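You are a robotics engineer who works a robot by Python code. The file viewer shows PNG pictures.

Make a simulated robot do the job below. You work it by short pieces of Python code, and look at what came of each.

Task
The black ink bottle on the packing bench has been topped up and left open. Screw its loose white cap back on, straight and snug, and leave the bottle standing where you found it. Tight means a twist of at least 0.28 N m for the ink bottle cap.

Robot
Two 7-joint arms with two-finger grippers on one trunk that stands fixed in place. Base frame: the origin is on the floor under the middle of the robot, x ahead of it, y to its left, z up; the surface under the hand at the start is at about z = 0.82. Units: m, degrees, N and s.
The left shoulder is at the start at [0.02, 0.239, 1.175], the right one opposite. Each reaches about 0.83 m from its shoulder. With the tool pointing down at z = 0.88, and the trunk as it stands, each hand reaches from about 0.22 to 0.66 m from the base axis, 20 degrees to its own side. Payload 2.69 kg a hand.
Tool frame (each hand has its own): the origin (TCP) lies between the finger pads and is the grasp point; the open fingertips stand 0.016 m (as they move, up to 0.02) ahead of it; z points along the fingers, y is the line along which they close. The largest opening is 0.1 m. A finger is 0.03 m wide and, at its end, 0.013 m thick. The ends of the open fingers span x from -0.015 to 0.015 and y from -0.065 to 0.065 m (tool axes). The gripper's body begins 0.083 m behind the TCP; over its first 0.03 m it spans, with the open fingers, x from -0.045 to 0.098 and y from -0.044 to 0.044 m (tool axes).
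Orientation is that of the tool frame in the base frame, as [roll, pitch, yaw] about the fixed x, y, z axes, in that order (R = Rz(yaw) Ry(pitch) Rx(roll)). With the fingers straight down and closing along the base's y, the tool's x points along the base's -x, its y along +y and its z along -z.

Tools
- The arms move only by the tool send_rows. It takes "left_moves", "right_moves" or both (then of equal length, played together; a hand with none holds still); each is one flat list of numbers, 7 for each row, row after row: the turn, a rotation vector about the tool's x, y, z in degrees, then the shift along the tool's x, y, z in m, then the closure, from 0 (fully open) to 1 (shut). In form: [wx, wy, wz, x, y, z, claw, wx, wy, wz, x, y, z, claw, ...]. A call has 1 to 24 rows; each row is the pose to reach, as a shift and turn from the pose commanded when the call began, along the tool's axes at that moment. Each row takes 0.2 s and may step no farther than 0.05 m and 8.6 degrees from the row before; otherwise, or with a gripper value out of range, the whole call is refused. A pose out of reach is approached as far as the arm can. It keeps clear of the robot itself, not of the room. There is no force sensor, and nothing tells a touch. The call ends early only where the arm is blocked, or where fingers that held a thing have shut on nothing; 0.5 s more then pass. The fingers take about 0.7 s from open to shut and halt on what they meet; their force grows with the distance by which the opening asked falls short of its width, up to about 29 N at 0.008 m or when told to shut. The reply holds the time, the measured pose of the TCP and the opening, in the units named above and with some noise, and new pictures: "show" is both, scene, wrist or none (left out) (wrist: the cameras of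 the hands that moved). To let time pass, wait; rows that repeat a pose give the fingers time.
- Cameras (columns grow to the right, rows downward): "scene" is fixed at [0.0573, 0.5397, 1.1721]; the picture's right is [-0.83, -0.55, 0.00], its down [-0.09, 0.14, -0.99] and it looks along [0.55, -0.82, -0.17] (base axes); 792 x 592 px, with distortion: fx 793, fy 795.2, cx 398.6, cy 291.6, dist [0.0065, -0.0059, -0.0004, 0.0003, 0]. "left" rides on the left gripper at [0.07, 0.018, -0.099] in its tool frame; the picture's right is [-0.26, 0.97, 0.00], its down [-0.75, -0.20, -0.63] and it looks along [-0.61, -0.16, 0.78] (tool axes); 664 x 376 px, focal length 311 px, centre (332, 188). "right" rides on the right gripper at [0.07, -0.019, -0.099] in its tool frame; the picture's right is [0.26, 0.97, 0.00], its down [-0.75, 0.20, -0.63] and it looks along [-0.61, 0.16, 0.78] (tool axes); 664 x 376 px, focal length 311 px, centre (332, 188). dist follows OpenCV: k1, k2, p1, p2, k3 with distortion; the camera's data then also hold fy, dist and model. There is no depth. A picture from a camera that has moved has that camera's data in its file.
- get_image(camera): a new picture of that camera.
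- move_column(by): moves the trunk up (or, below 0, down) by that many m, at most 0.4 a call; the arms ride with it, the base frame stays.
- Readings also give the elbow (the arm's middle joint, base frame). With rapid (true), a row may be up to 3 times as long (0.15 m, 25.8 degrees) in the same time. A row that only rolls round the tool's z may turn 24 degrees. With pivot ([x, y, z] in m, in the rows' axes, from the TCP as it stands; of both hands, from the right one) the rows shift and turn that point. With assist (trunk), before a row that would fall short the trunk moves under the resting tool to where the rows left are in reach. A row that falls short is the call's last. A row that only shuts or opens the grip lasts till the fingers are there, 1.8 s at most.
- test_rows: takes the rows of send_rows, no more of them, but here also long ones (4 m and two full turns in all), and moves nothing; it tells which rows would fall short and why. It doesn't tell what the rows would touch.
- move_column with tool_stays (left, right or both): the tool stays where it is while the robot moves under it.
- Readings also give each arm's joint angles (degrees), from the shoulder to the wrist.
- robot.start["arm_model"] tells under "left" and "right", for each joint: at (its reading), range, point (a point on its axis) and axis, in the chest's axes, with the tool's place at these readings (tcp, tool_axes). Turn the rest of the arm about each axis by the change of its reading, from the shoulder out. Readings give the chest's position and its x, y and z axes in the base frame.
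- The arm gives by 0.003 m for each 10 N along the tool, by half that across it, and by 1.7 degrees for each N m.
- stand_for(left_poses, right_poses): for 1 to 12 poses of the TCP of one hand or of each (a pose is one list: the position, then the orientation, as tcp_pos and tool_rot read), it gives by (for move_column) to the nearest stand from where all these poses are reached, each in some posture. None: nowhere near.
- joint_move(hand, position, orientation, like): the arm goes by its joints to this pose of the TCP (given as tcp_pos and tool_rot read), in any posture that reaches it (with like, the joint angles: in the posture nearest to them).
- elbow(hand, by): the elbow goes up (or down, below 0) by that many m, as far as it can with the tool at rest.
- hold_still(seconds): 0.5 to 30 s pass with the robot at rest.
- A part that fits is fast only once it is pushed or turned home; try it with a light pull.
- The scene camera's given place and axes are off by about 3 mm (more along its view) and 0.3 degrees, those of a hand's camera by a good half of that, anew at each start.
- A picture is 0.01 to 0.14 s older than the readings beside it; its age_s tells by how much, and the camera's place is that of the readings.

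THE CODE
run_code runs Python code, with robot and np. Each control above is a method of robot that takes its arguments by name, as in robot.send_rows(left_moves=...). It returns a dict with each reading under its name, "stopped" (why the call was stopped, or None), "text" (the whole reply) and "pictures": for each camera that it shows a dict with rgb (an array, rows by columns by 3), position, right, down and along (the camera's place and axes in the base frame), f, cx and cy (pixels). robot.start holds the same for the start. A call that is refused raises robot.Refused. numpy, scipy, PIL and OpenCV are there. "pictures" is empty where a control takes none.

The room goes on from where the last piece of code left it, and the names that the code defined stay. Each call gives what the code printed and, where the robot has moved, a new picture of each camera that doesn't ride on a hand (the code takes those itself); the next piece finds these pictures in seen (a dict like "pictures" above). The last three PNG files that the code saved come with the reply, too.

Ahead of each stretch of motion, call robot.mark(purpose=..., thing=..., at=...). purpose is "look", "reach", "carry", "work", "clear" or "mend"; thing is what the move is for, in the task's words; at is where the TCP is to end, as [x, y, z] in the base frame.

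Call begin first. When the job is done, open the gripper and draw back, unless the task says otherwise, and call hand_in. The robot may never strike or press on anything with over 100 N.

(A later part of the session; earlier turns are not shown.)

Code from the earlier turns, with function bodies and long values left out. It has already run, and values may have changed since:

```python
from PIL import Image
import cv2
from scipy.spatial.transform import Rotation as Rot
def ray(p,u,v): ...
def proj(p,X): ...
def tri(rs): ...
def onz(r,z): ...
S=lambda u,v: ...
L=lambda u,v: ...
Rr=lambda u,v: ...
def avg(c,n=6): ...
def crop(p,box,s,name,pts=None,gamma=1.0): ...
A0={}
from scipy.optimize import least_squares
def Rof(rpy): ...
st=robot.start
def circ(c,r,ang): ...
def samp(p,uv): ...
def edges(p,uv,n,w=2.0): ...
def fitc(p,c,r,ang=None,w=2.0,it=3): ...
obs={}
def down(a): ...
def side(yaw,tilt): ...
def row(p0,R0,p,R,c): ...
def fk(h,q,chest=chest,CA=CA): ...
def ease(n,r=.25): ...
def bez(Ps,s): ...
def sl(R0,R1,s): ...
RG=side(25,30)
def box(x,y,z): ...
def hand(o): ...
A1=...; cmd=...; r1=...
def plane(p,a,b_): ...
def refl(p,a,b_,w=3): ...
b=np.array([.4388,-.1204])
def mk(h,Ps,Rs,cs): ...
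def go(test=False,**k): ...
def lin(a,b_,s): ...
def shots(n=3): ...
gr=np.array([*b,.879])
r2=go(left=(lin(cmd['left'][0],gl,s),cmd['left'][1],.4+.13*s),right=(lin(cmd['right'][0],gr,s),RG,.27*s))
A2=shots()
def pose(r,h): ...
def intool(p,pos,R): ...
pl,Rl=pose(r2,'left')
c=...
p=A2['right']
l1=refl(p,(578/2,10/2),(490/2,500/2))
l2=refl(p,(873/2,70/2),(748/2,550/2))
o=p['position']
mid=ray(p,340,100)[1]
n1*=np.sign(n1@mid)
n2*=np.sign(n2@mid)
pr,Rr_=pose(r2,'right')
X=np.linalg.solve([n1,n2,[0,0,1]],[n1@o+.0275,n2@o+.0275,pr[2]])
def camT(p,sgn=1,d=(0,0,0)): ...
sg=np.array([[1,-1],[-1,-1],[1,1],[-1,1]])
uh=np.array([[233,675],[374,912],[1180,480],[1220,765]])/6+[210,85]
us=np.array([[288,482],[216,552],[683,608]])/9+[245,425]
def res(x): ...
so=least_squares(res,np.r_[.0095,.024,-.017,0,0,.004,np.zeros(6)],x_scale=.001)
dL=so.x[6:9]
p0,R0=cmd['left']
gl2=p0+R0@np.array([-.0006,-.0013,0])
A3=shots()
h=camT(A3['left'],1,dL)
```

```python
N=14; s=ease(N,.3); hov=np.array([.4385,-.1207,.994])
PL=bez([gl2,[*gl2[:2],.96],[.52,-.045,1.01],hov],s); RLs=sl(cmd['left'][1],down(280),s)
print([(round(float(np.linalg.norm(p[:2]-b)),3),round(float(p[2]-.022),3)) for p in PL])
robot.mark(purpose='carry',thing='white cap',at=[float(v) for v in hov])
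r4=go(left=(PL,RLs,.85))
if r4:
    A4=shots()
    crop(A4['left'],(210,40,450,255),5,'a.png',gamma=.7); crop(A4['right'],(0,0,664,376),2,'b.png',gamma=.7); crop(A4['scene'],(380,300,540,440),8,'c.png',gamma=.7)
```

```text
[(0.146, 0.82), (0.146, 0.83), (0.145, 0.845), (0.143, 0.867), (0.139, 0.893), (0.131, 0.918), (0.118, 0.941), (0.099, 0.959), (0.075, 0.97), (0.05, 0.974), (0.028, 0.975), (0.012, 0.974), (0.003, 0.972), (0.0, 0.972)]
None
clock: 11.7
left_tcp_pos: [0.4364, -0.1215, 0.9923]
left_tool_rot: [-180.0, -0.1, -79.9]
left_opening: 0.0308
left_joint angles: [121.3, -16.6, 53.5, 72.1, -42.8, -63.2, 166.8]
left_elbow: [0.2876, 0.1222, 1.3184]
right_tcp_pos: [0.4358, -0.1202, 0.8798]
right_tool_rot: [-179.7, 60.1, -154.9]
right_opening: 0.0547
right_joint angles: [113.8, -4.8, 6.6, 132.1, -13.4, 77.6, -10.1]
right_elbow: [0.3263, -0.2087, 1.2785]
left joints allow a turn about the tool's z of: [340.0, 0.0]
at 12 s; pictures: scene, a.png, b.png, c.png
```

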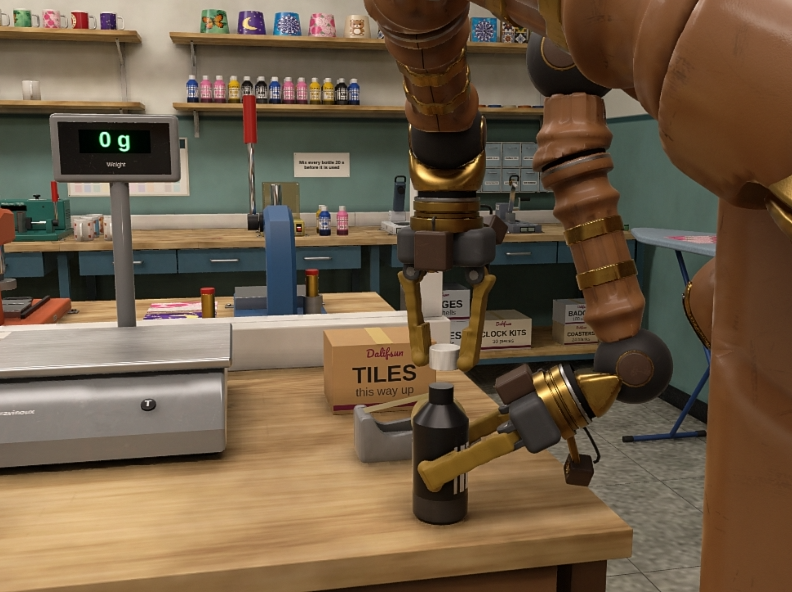

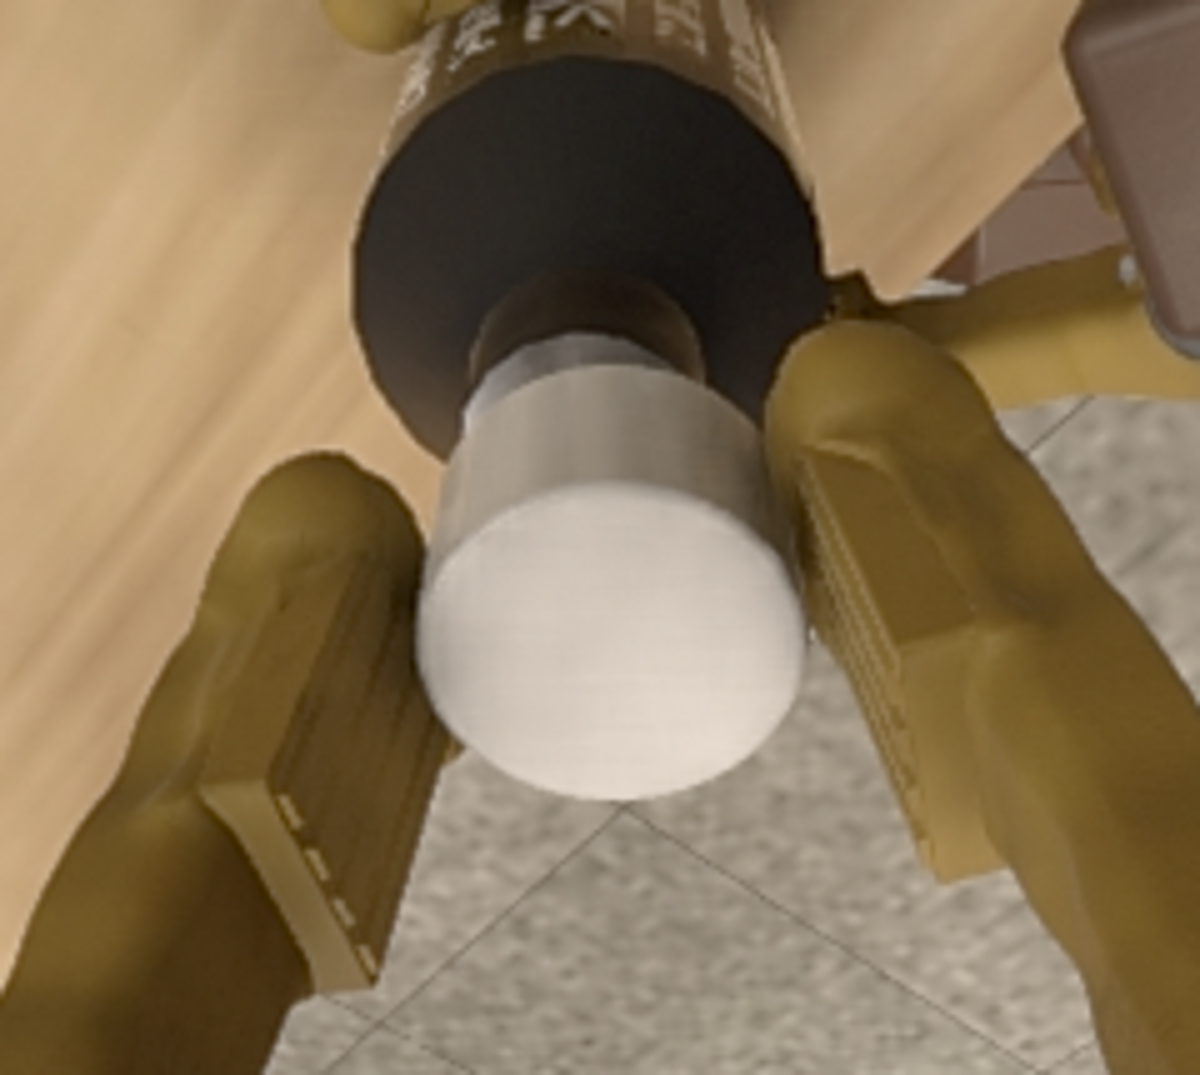

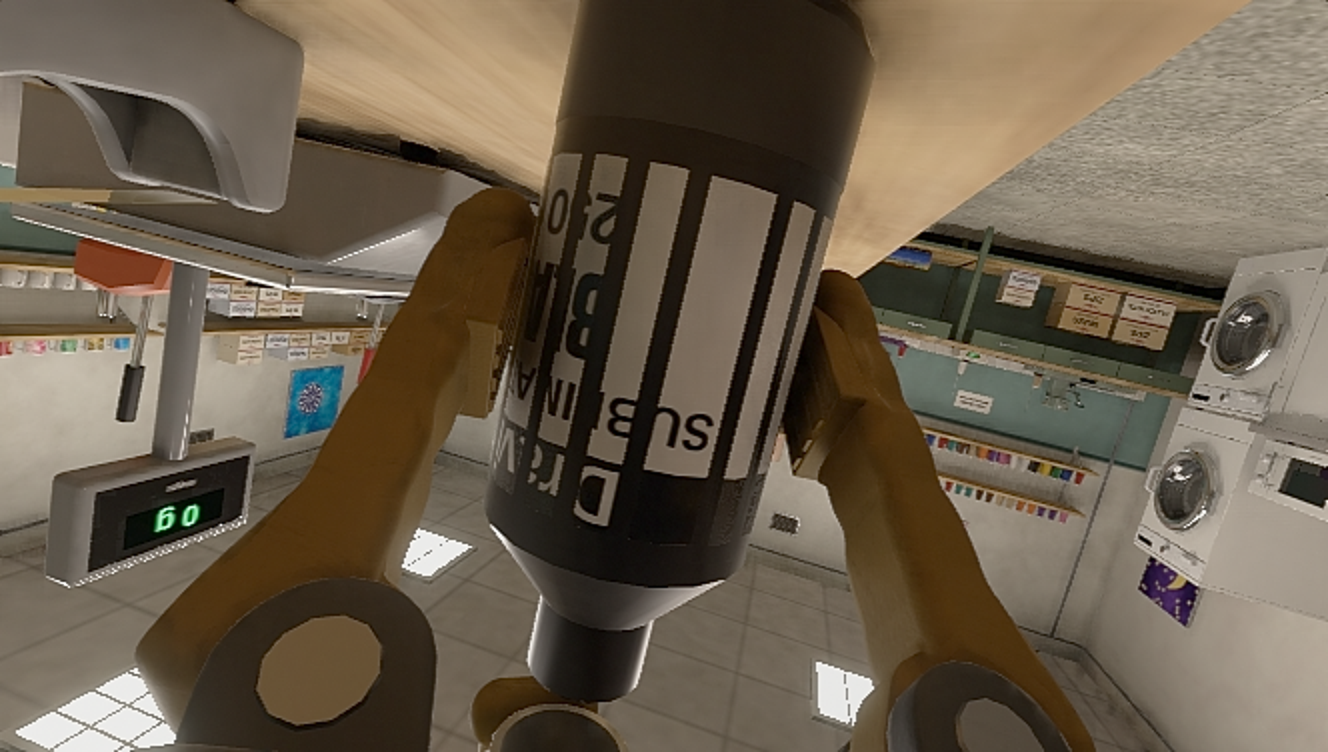

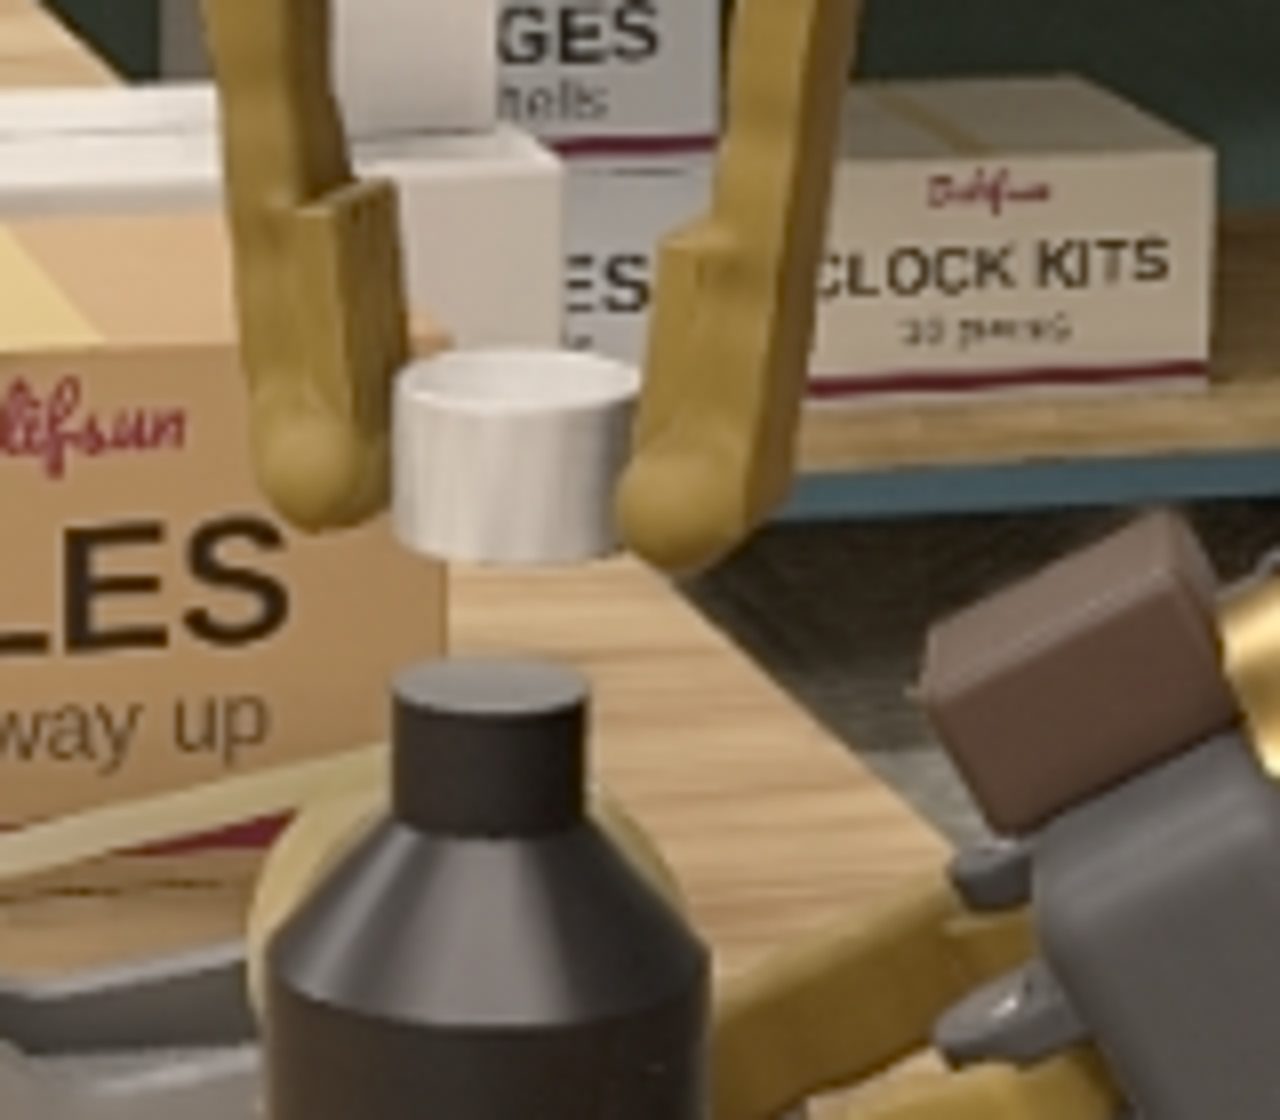

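```python
pl,Rl=pose(r4,'left'); h=camT(A4['left'],1,dL)
arc=np.radians(np.linspace(15-70,15+70,40))
cb=fitc(h,[-.0006,-.0002,.022],.0158,ang=arc,w=2); print('cap bottom',cb[:3])
# scene
cs=fitc(A4['scene'],onz(ray(A4['scene'],380+521/8,300+379/8),.99),.0155,ang=np.radians(np.linspace(-110,170,50)),w=1.5); ns=fitc(A4['scene'],onz(ray(A4['scene'],380+491/8,300+687/8),.9505),.0123,w=1.5)
print(cs[:3],ns[:3]); uc=proj(A4['scene'],cs[0])[0]; un=proj(A4['scene'],ns[0])[0]; print(uc,un)
capw=pl+Rl@[-.0006,-.0002,.0026]; du=uc-proj(A4['scene'],capw)[0]; print('du',du)
for z in [.040,.0415,.043]:
    c0=onz(ray(h,210+580/5,40+333/5),z)-.0123*np.array([np.cos(.26),np.sin(.26),0])
    c,r,sd,e=fitc(h,c0,.0123,ang=np.radians(np.linspace(15-70,15+40,40)),w=1.5)
    print(z,c.round(4),round(r,4),round(sd,2),'scene resid',proj(A4['scene'],pl+Rl@c)[0]+du-un)
for z in [.075,.077,.079]:
    c0=onz(ray(h,210+590/5,40+55/5),z)-.0275*np.array([np.cos(.26),np.sin(.26),0])
    print('shoulder',fitc(h,c0,.0275,ang=np.radians(np.linspace(15-130,15+90,60)),w=2)[:3])
# right camera: cap rim and neck rim
p=A4['right']; arcR=np.radians(np.linspace(212-75,212+75,40))
for nm,uv,z,r in [('neck',(590,702),.9505,.0123),('cap',(566,702),.9703,.0158)]:
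    c0=onz(ray(p,uv[0]/2,uv[1]/2),z); dirn=np.array([np.cos(np.radians(34)),np.sin(np.radians(34)),0])
    c0=c0+(r if nm=='neck' else -r)*dirn
    print(nm,c0)
crop(p,(225,285,345,376),10,'a.png',gamma=.6)
```

```text
cap bottom (array([-0.00062123, -0.00020569,  0.022     ]), np.float64(0.015873641300410534), np.float64(0.6907507125423934))
(array([ 0.43854209, -0.11541169,  0.99      ]), np.float64(0.01563796659785516), np.float64(0.3557565088877228)) (array([ 0.44322114, -0.1166885 ,  0.9505    ]), np.float64(0.012445497138396662), np.float64(0.34545367913542513))
[445.51698751 347.44992047] [441.70204921 385.50883216]
du [-4.6125756   0.51743904]
0.04 [-0.0018 -0.0034  0.04  ] 0.0123 0.14 scene resid [ 0.01505819 -1.23760294]
0.0415 [-0.0026 -0.0036  0.0415] 0.0125 0.14 scene resid [-0.49487448  0.4012465 ]
0.043 [-0.0034 -0.0038  0.043 ] 0.0126 0.14 scene resid [-1.01114102  2.05250568]
shoulder (array([-0.00191459, -0.00326124,  0.075     ]), np.float64(0.027933992793541765), np.float64(0.33395902499871927))
shoulder (array([-0.00274127, -0.00351012,  0.077     ]), np.float64(0.0282530175060911), np.float64(0.33658207282174174))
shoulder (array([-0.00356598, -0.00375905,  0.079     ]), np.float64(0.028572825640739322), np.float64(0.3207025358125974))
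neck [ 0.43463164 -0.11816142  0.9505    ]
cap [ 0.43511445 -0.12426908  0.9703    ]
at 12 s; pictures: a.png
```

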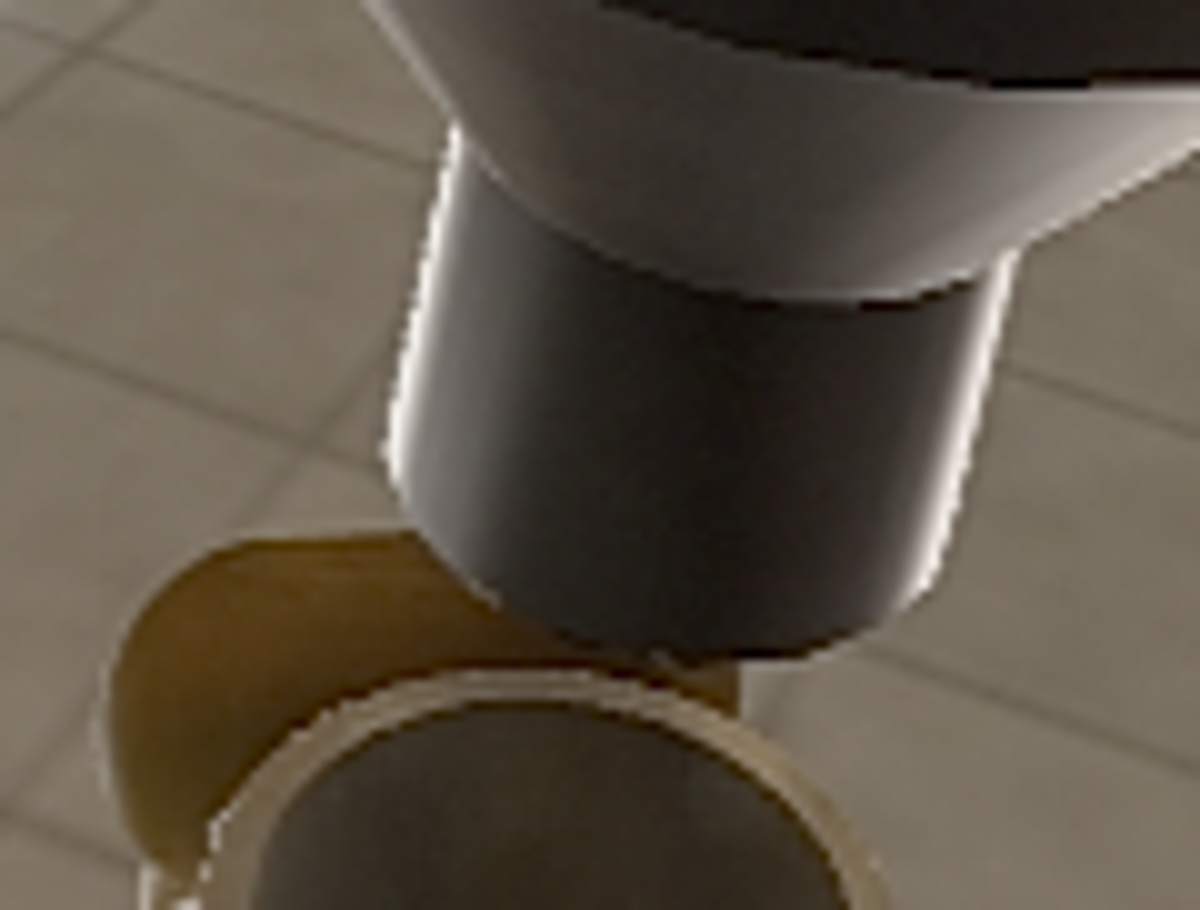

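```python
p0,R0=cmd['left']
D=[[-.0008,-.0015,.003],[-.0015,-.0029,.009],[-.0017,-.0033,.014],[-.0017,-.0033,.016]]
PL=[p0+R0@np.array(d) for d in D]
robot.mark(purpose='carry',thing='white cap',at=[float(v) for v in PL[-1]])
r5=go(left=(PL,R0,.85))
A5=shots()
crop(A5['left'],(210,40,450,255),5,'a.png',gamma=.7); crop(A5['right'],(225,285,345,376),10,'b.png',gamma=.6); crop(A5['scene'],(380,300,540,440),8,'c.png',gamma=.7)
h=camT(A5['left'],1,dL)
for z in [.059,.060,.061]:
    print('shoulder',fitc(h,[-.0006,-.0002,z],.028,ang=np.radians(np.linspace(15-85,15+60,60)),w=3)[:3])
```

```text
None
clock: 12.7
left_tcp_pos: [0.4402, -0.1189, 0.9782]
left_tool_rot: [179.9, -0.1, -79.9]
left_opening: 0.0308
left_joint angles: [119.9, -16.9, 52.0, 71.9, -43.1, -61.6, 166.5]
left_elbow: [0.2914, 0.1214, 1.3102]
right_tcp_pos: [0.4358, -0.1202, 0.8798]
right_tool_rot: [-179.7, 60.1, -154.9]
right_opening: 0.0547
right_joint angles: [113.8, -4.8, 6.6, 132.1, -13.4, 77.7, -10.1]
right_elbow: [0.3263, -0.2087, 1.2785]
left joints allow a turn about the tool's z of: [340.0, 0.0]
shoulder (array([0.00053657, 0.00047624, 0.059     ]), np.float64(0.02766298827239587), np.float64(0.409787993607077))
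shoulder (array([8.15344100e-05, 3.59978632e-04, 6.00000000e-02]), np.float64(0.02785002629994316), np.float64(0.4064680212128913))
shoulder (array([-0.00034515,  0.00024231,  0.061     ]), np.float64(0.028011339250818973), np.float64(0.4102626357781939))
at 13 s; pictures: scene, a.png, b.png, c.png
```

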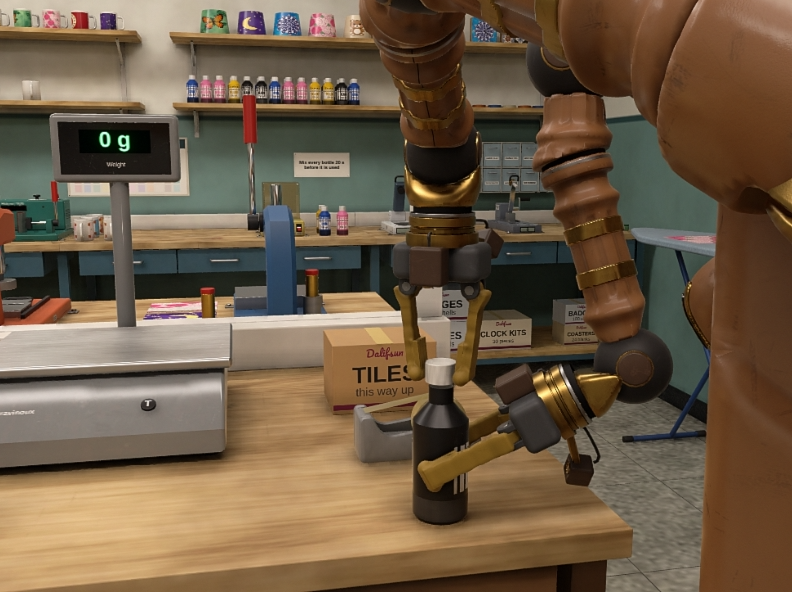

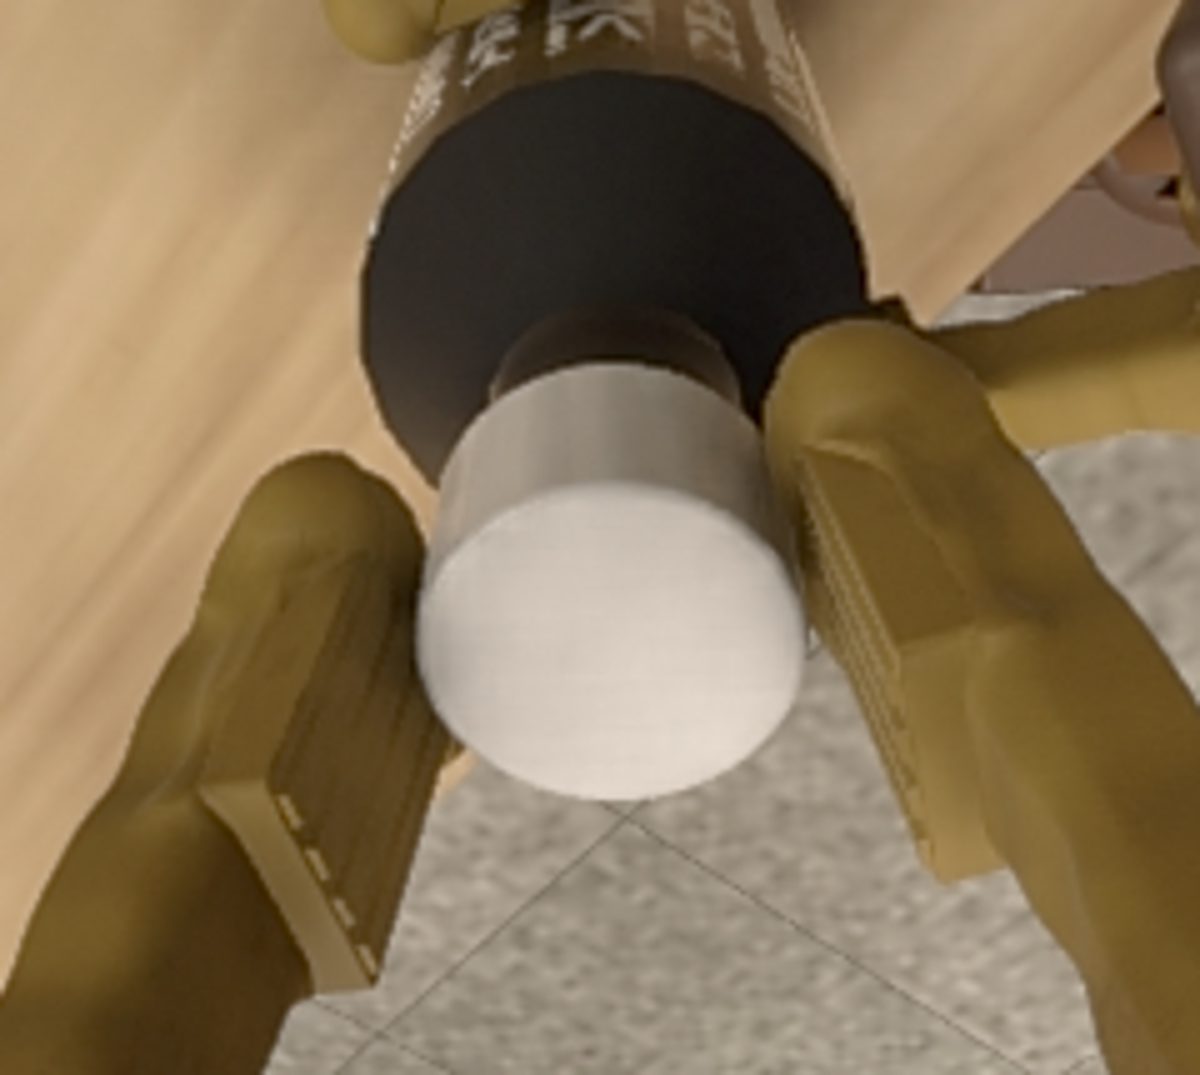

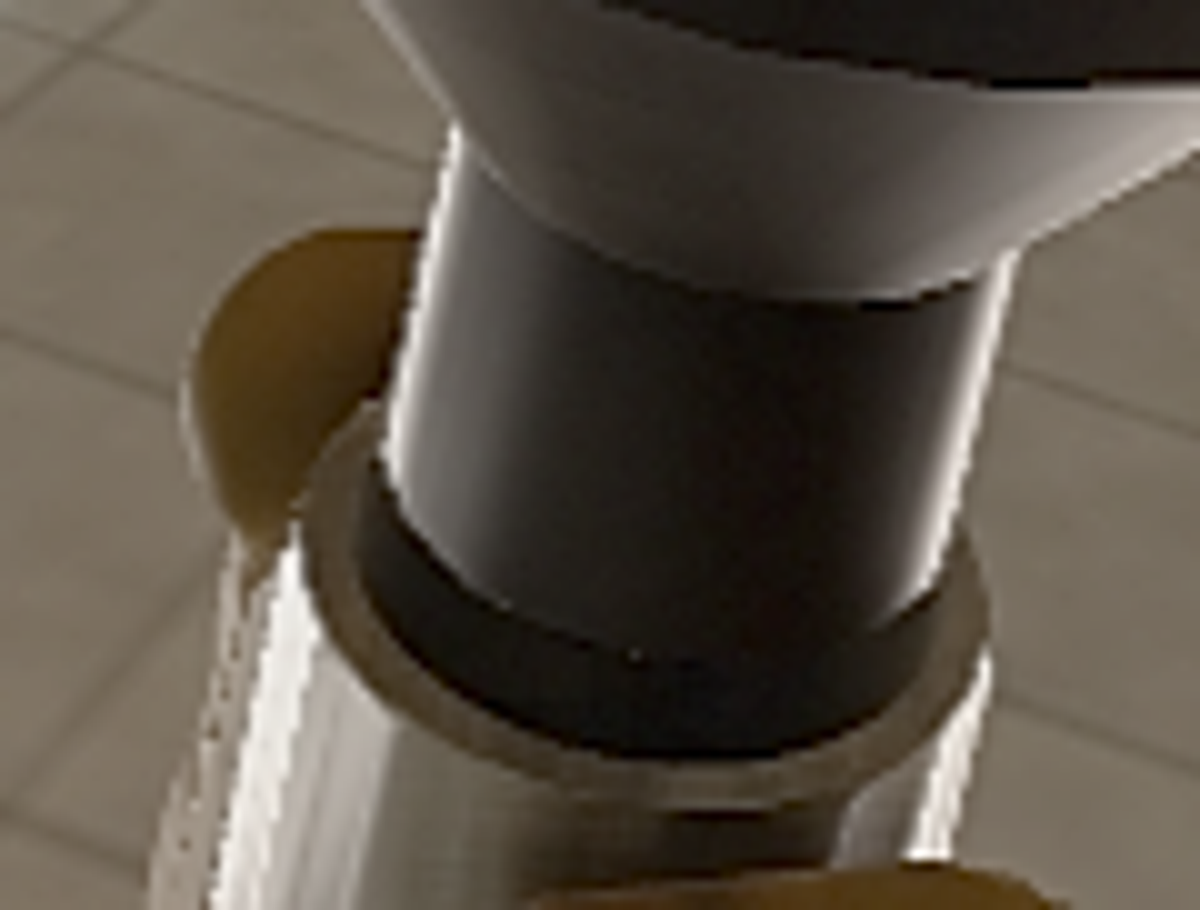

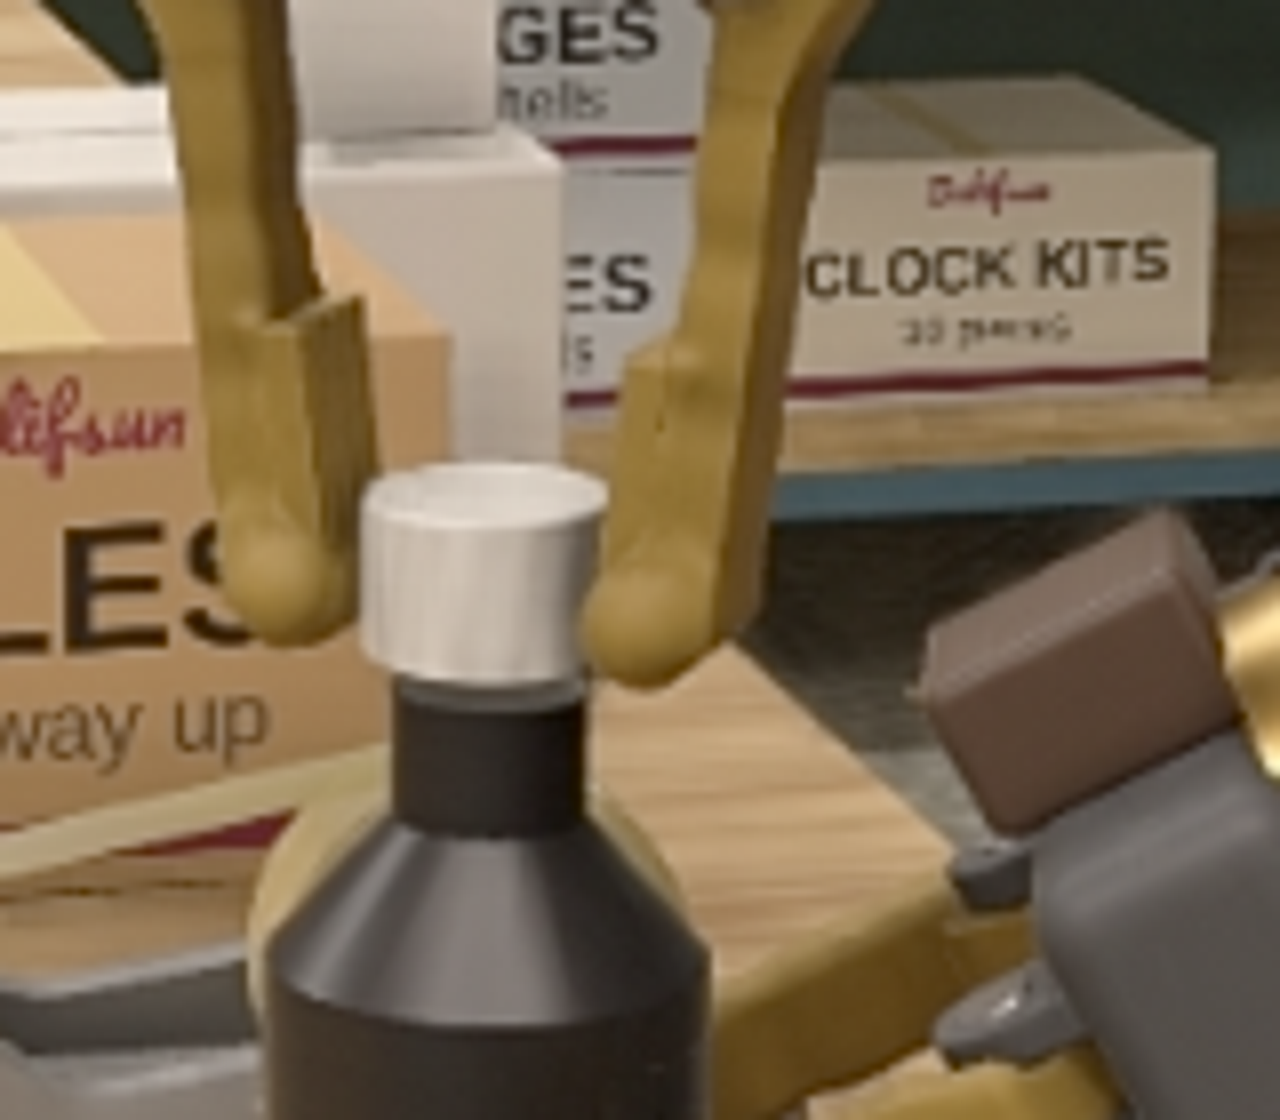

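```python
def look(A):
    ims=[]
    for c,box,s_,g in [('left',(230,40,430,240),4,.7),('right',(235,276,355,376),8,.6),('scene',(392,335,492,435),8,.7)]:
        crop(A[c],box,s_,'/tmp/t.jpg',gamma=g); ims.append(Image.open('/tmp/t.jpg').copy())
    W=Image.new('RGB',(sum(i.width for i in ims),800)); x=0
    for i in ims: W.paste(i,(x,0)); x+=i.width
    W.resize((1920,600),Image.LANCZOS).save('a.png')
def capv(A):
    # rows of the cap's edges in the scene camera
    v=np.arange(350,410,.1); I=np.mean([samp(A['scene'],np.c_[np.full_like(v,u),v])[:,2] for u in [438,440,442,444]],0); g=np.gradient(I)
    return round(v[g.argmax()],1),round(v[g.argmin()],1)
p0,R0=cmd['left']
PL=[p0+R0@np.array([.0002,.0005,d]) for d in [.002,.006,.010,.0135,.016,.017]]
robot.mark(purpose='carry',thing='white cap',at=[float(v) for v in PL[-1]])
r6=go(left=(PL,R0,.85))
A6=shots(); look(A6); print(cmd['left'][0],capv(A5),capv(A6))
h=camT(A6['left'],1,dL); print(fitc(h,[-.0006,-.0002,.022],.0158,ang=arc,w=3)[:3])
```

```text
None
clock: 14.2
left_tcp_pos: [0.4397, -0.1184, 0.9603]
left_tool_rot: [-180.0, -0.1, -79.9]
left_opening: 0.0308
left_joint angles: [117.3, -16.6, 52.5, 72.2, -46.5, -60.9, 168.2]
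left_elbow: [0.2963, 0.125, 1.3003]
right_tcp_pos: [0.4357, -0.12, 0.8798]
right_tool_rot: [-179.6, 60.2, -154.8]
right_opening: 0.0547
right_joint angles: [113.8, -4.8, 6.7, 132.2, -13.3, 77.6, -10.1]
right_elbow: [0.3257, -0.208, 1.2774]
left joints allow a turn about the tool's z of: [340.0, 0.0]
[ 0.44099699 -0.11873657  0.961     ] (np.float64(358.0), np.float64(385.4)) (np.float64(374.0), np.float64(402.3))
(array([-0.0003943 , -0.00019251,  0.022     ]), np.float64(0.015743396414485012), np.float64(0.6191598242241048))
at 14 s; pictures: scene, a.png
```

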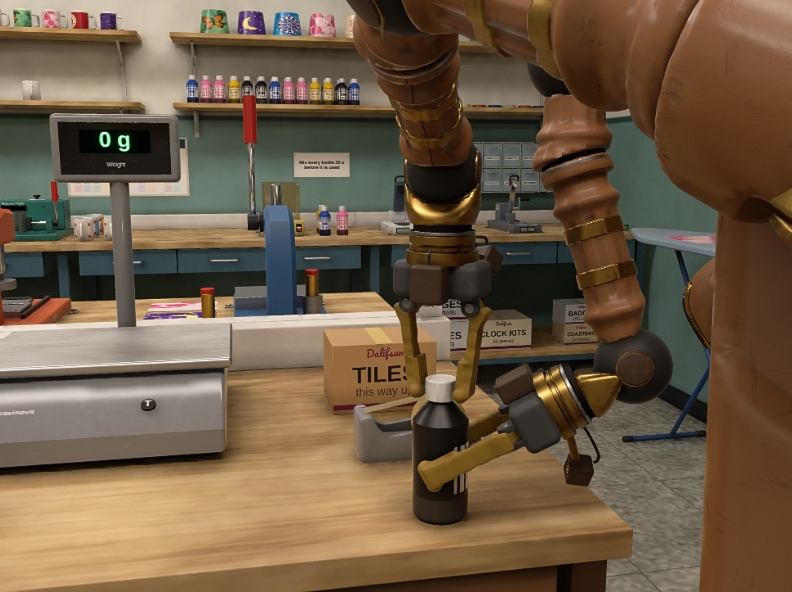

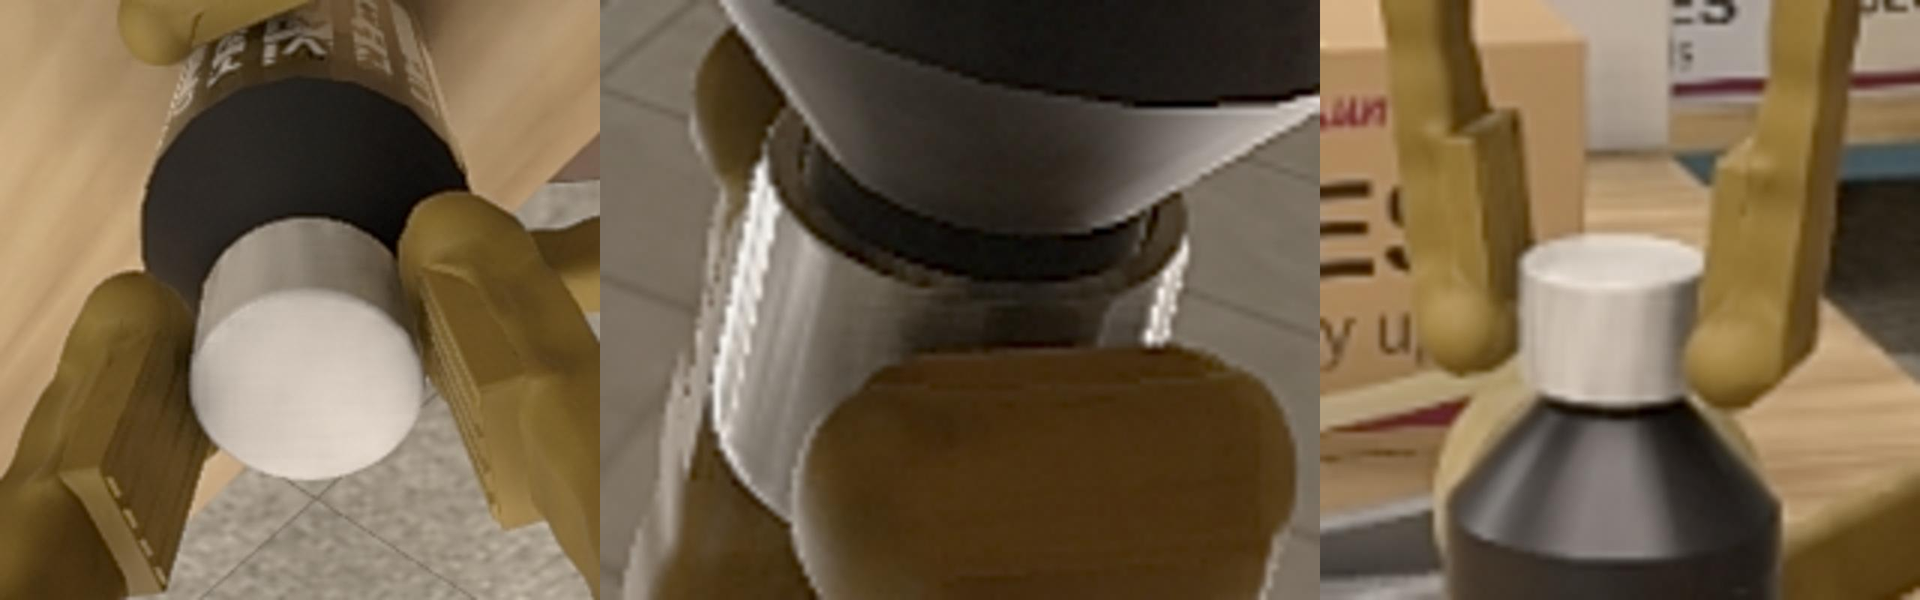

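```python
turned=0
def turn(deg,dz,n,press=0,cl=.85,cr=.6,r=.2):
    global turned
    s=ease(n,r); rl=[]
    if press: rl+=[0,0,0,0,0,press,cl]
    for k in s: rl+=[0,0,float(deg*k),0,0,float(press+dz*k),cl]
    rr=[0,0,0,0,0,0,cr]*(len(rl)//7)
    t=robot.test_rows(left_moves=rl,right_moves=rr)['text']
    if not t.startswith('every'): print(t); return
    r_=robot.send_rows(left_moves=rl,right_moves=rr)
    p0,R0=cmd['left']; cmd['left']=[p0+R0[:,2]*(press+dz),R0@Rot.from_euler('z',deg,degrees=True).as_matrix()]; turned+=deg
    print(r_['stopped']); print('\n'.join(l for l in r_['text'].split('\n') if not l.startswith(('chest','trunk'))))
    print('cmd',cmd['left'][0].round(4),Rot.from_matrix(cmd['left'][1]).as_euler('xyz',degrees=True).round(2),turned)
    return r_
def gray(p): return cv2.cvtColor(np.clip(p['rgb'],0,255).astype(np.uint8),cv2.COLOR_RGB2GRAY)
def twist(Aa,Ab):
    # turn of the right hand from the far background, and shift of the label in its camera
    ga,gb=gray(Aa['right']),gray(Ab['right']); p=Aa['right']
    m=np.zeros_like(ga); m[130:320,530:660]=255; m[130:220,470:530]=255; m[322:360,400:432]=255; m[258:295,196:240]=255
    a=cv2.goodFeaturesToTrack(ga,80,.02,5,mask=m); b_,ok,_=cv2.calcOpticalFlowPyrLK(ga,gb,a,None,winSize=(11,11)); ok=ok[:,0]>0
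    da=np.array([ray(p,*u)[1] for u in a[ok,0]]); db=np.array([ray(p,*u)[1] for u in b_[ok,0]])
    az=np.degrees(np.arctan2(da[:,1],da[:,0])-np.arctan2(db[:,1],db[:,0]))
    m[:]=0; m[80:260,285:385]=255
    a=cv2.goodFeaturesToTrack(ga,40,.05,5,mask=m); b_,ok,_=cv2.calcOpticalFlowPyrLK(ga,gb,a,None,winSize=(15,15))
    print('right hand yaw deg',np.median(az).round(3),'rotvec',np.degrees(Rot.align_vectors(da,db)[0].as_rotvec()).round(2),'label px',np.median((b_-a)[:,0],0).round(2))
robot.mark(purpose='work',thing='white cap',at=[float(v) for v in cmd['left'][0]-[0,0,.003]])
try:
    r7=turn(220,.0016,18,press=.0012)
except robot.Refused as e:
    print('refused',e); r7=None
if r7:
    A7=shots(); look(A7); print(capv(A7)); twist(A5,A6); twist(A5,A7)
```

```text
None
clock: 18.3
left_tcp_pos: [0.44, -0.1178, 0.9576]
left_tool_rot: [-179.8, -0.1, 60.3]
left_opening: 0.0308
left_joint angles: [101.3, -9.3, 73.9, 71.6, -74.3, -76.9, -42.2]
left_elbow: [0.3293, 0.1593, 1.228]
right_tcp_pos: [0.436, -0.1201, 0.8798]
right_tool_rot: [-179.9, 60.1, -155.2]
right_opening: 0.0547
right_joint angles: [113.6, -4.7, 6.6, 132.0, -13.5, 77.6, -10.0]
right_elbow: [0.3263, -0.2097, 1.2772]
left joints allow a turn about the tool's z of: [120.0, -220.0]
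right joints allow a turn about the tool's z of: [320.0, -30.0]
cmd [ 0.441  -0.1187  0.9582] [180.   0.  60.] 220
(np.float64(377.3), np.float64(359.8))
right hand yaw deg 0.025 rotvec [-0.05  0.02  0.02] label px [0.06 0.05]
right hand yaw deg -0.062 rotvec [ 0.09  0.07 -0.05] label px [-0.05  0.06]
at 18 s; pictures: scene, a.png
```

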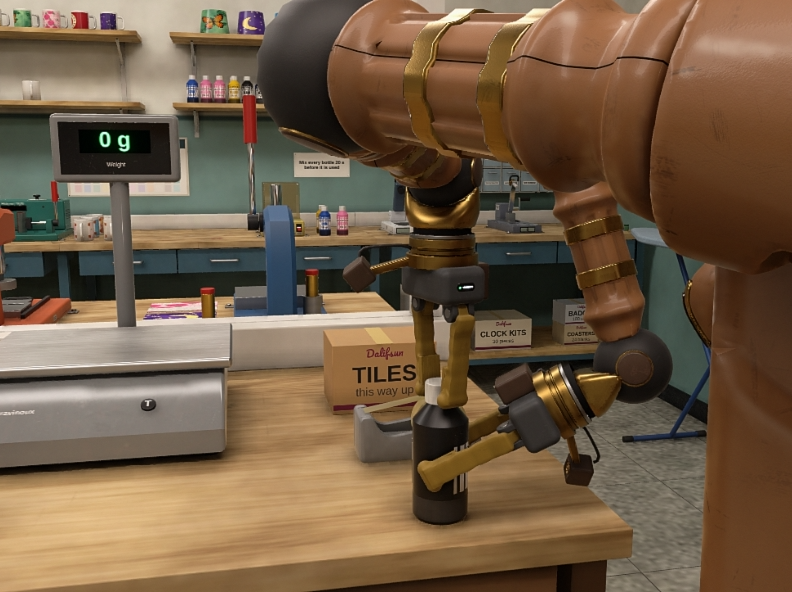

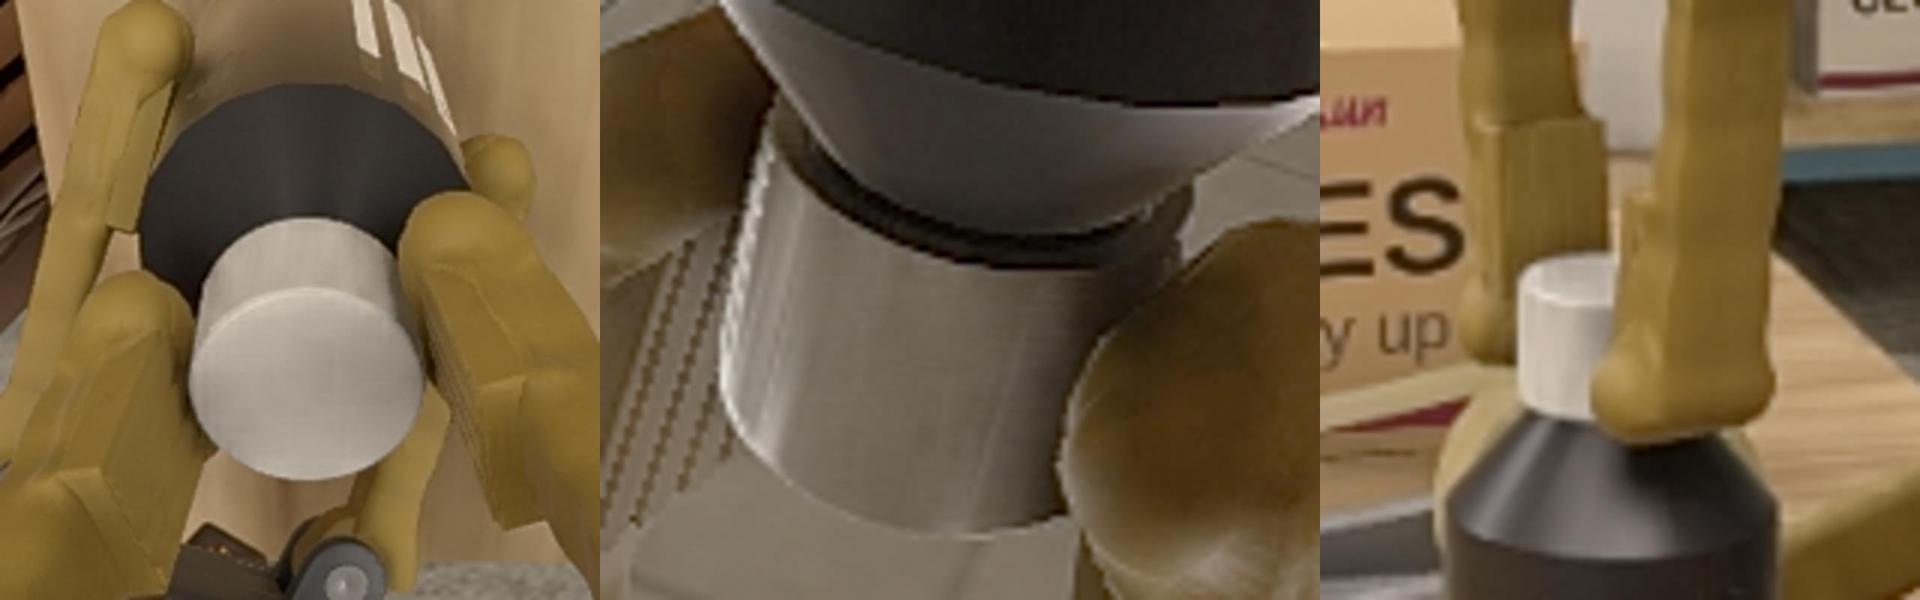

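```python
robot.mark(purpose='work',thing='white cap',at=[float(v) for v in cmd['left'][0]-[0,0,.002]])
r8=turn(110,.0022,11)
if r8:
    A8=shots(); look(A8); print(capv(A8)); twist(A5,A8)
```

```text
None
clock: 21.1
left_tcp_pos: [0.4399, -0.1184, 0.9556]
left_tool_rot: [180.0, 0.0, -49.9]
left_opening: 0.0308
left_joint angles: [96.8, -8.0, 79.8, 71.9, -80.9, -81.3, -151.2]
left_elbow: [0.3371, 0.1651, 1.2071]
right_tcp_pos: [0.4361, -0.1201, 0.8798]
right_tool_rot: [-179.7, 59.9, -155.2]
right_opening: 0.0547
right_joint angles: [113.9, -4.9, 6.9, 132.2, -12.7, 77.6, -10.1]
right_elbow: [0.3255, -0.2068, 1.2802]
left joints allow a turn about the tool's z of: [10.0, -330.0]
right joints allow a turn about the tool's z of: [320.0, -30.0]
cmd [ 0.441  -0.1187  0.956 ] [180.   0. -50.] 330
(np.float64(377.9), np.float64(406.0))
right hand yaw deg -0.441 rotvec [-0.13 -0.05 -0.41] label px [0.04 0.06]
at 21 s; pictures: scene, a.png
```

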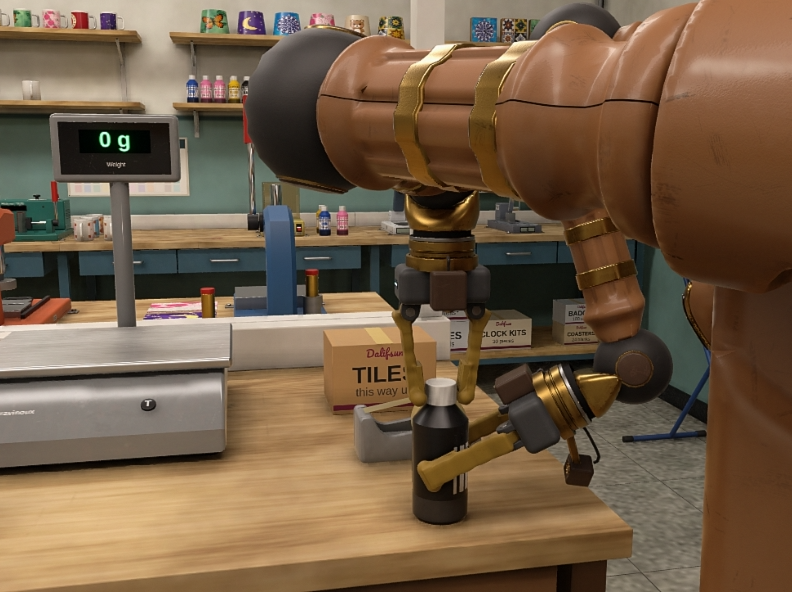

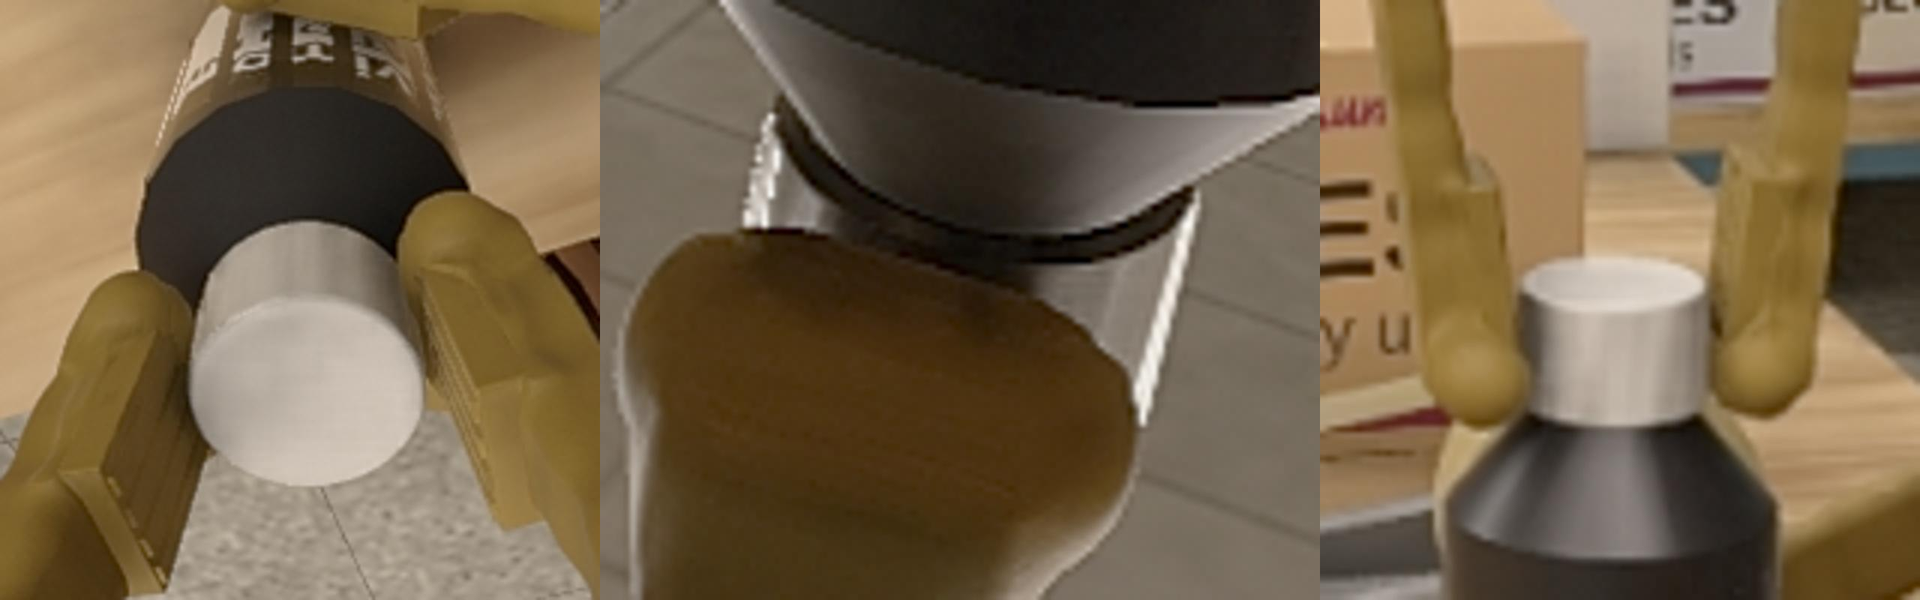

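```python
from scipy.ndimage import gaussian_filter1d, gaussian_filter
A8b=shots(12); twist(A5,A8b)
def unwrap(A):
    h=camT(A['left'],1,dL)
    # cap's axial place in the hand from its rim, with its axis held fixed
    best=None
    for z in np.arange(.018,.024,.0005):
        c,r,sd,e=fitc(h,[-.0004,-.0002,z],.0158,ang=np.radians(np.linspace(15-60,15+35,40)),w=3)
        k=abs(c[0]+r-(.0154))
        if best is None or k<best[0]: best=(k,z)
    zb=best[1]
    an=np.radians(np.arange(-45,60,.25)); zs=np.linspace(zb-.017,zb-.002,40)
    I=np.array([samp(h,proj(h,circ([-.0004,-.0002,z],.0158,an))).mean(1) for z in zs])
    g=np.linspace(-.0155,.0155,420); X,Y=np.meshgrid(g,g)
    T=samp(h,proj(h,np.c_[X.ravel()-.0004,Y.ravel()-.0002,np.full(X.size,zb-.0194)])).mean(1).reshape(X.shape)
    M=(np.hypot(X,Y)<.0138)*1.; T=(T-gaussian_filter(T*M,22)/np.maximum(gaussian_filter(M,22),1e-3))*M
    return zb,I-gaussian_filter1d(I,30,axis=1),T
U=[unwrap(A) for A in [A4,A6,A7,A8b]]
print([u[0] for u in U])
pr_=[u[1].mean(0) for u in U]; print(np.corrcoef([p[20:-20] for p in pr_]).round(2))
Image.fromarray(np.clip(128+np.hstack([np.vstack([np.repeat(u[1],4,0)*20,u[2]*45]) for u in U]),0,255).astype(np.uint8)).save('a.png')
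```

```text
right hand yaw deg -0.442 rotvec [-0.13 -0.06 -0.41] label px [0.04 0.06]
[np.float64(0.021500000000000002), np.float64(0.022000000000000002), np.float64(0.022000000000000002), np.float64(0.0205)]
[[ 1.    0.81 -0.22 -0.16]
 [ 0.81  1.    0.16 -0.15]
 [-0.22  0.16  1.   -0.05]
 [-0.16 -0.15 -0.05  1.  ]]
at 21 s; pictures: a.png
```

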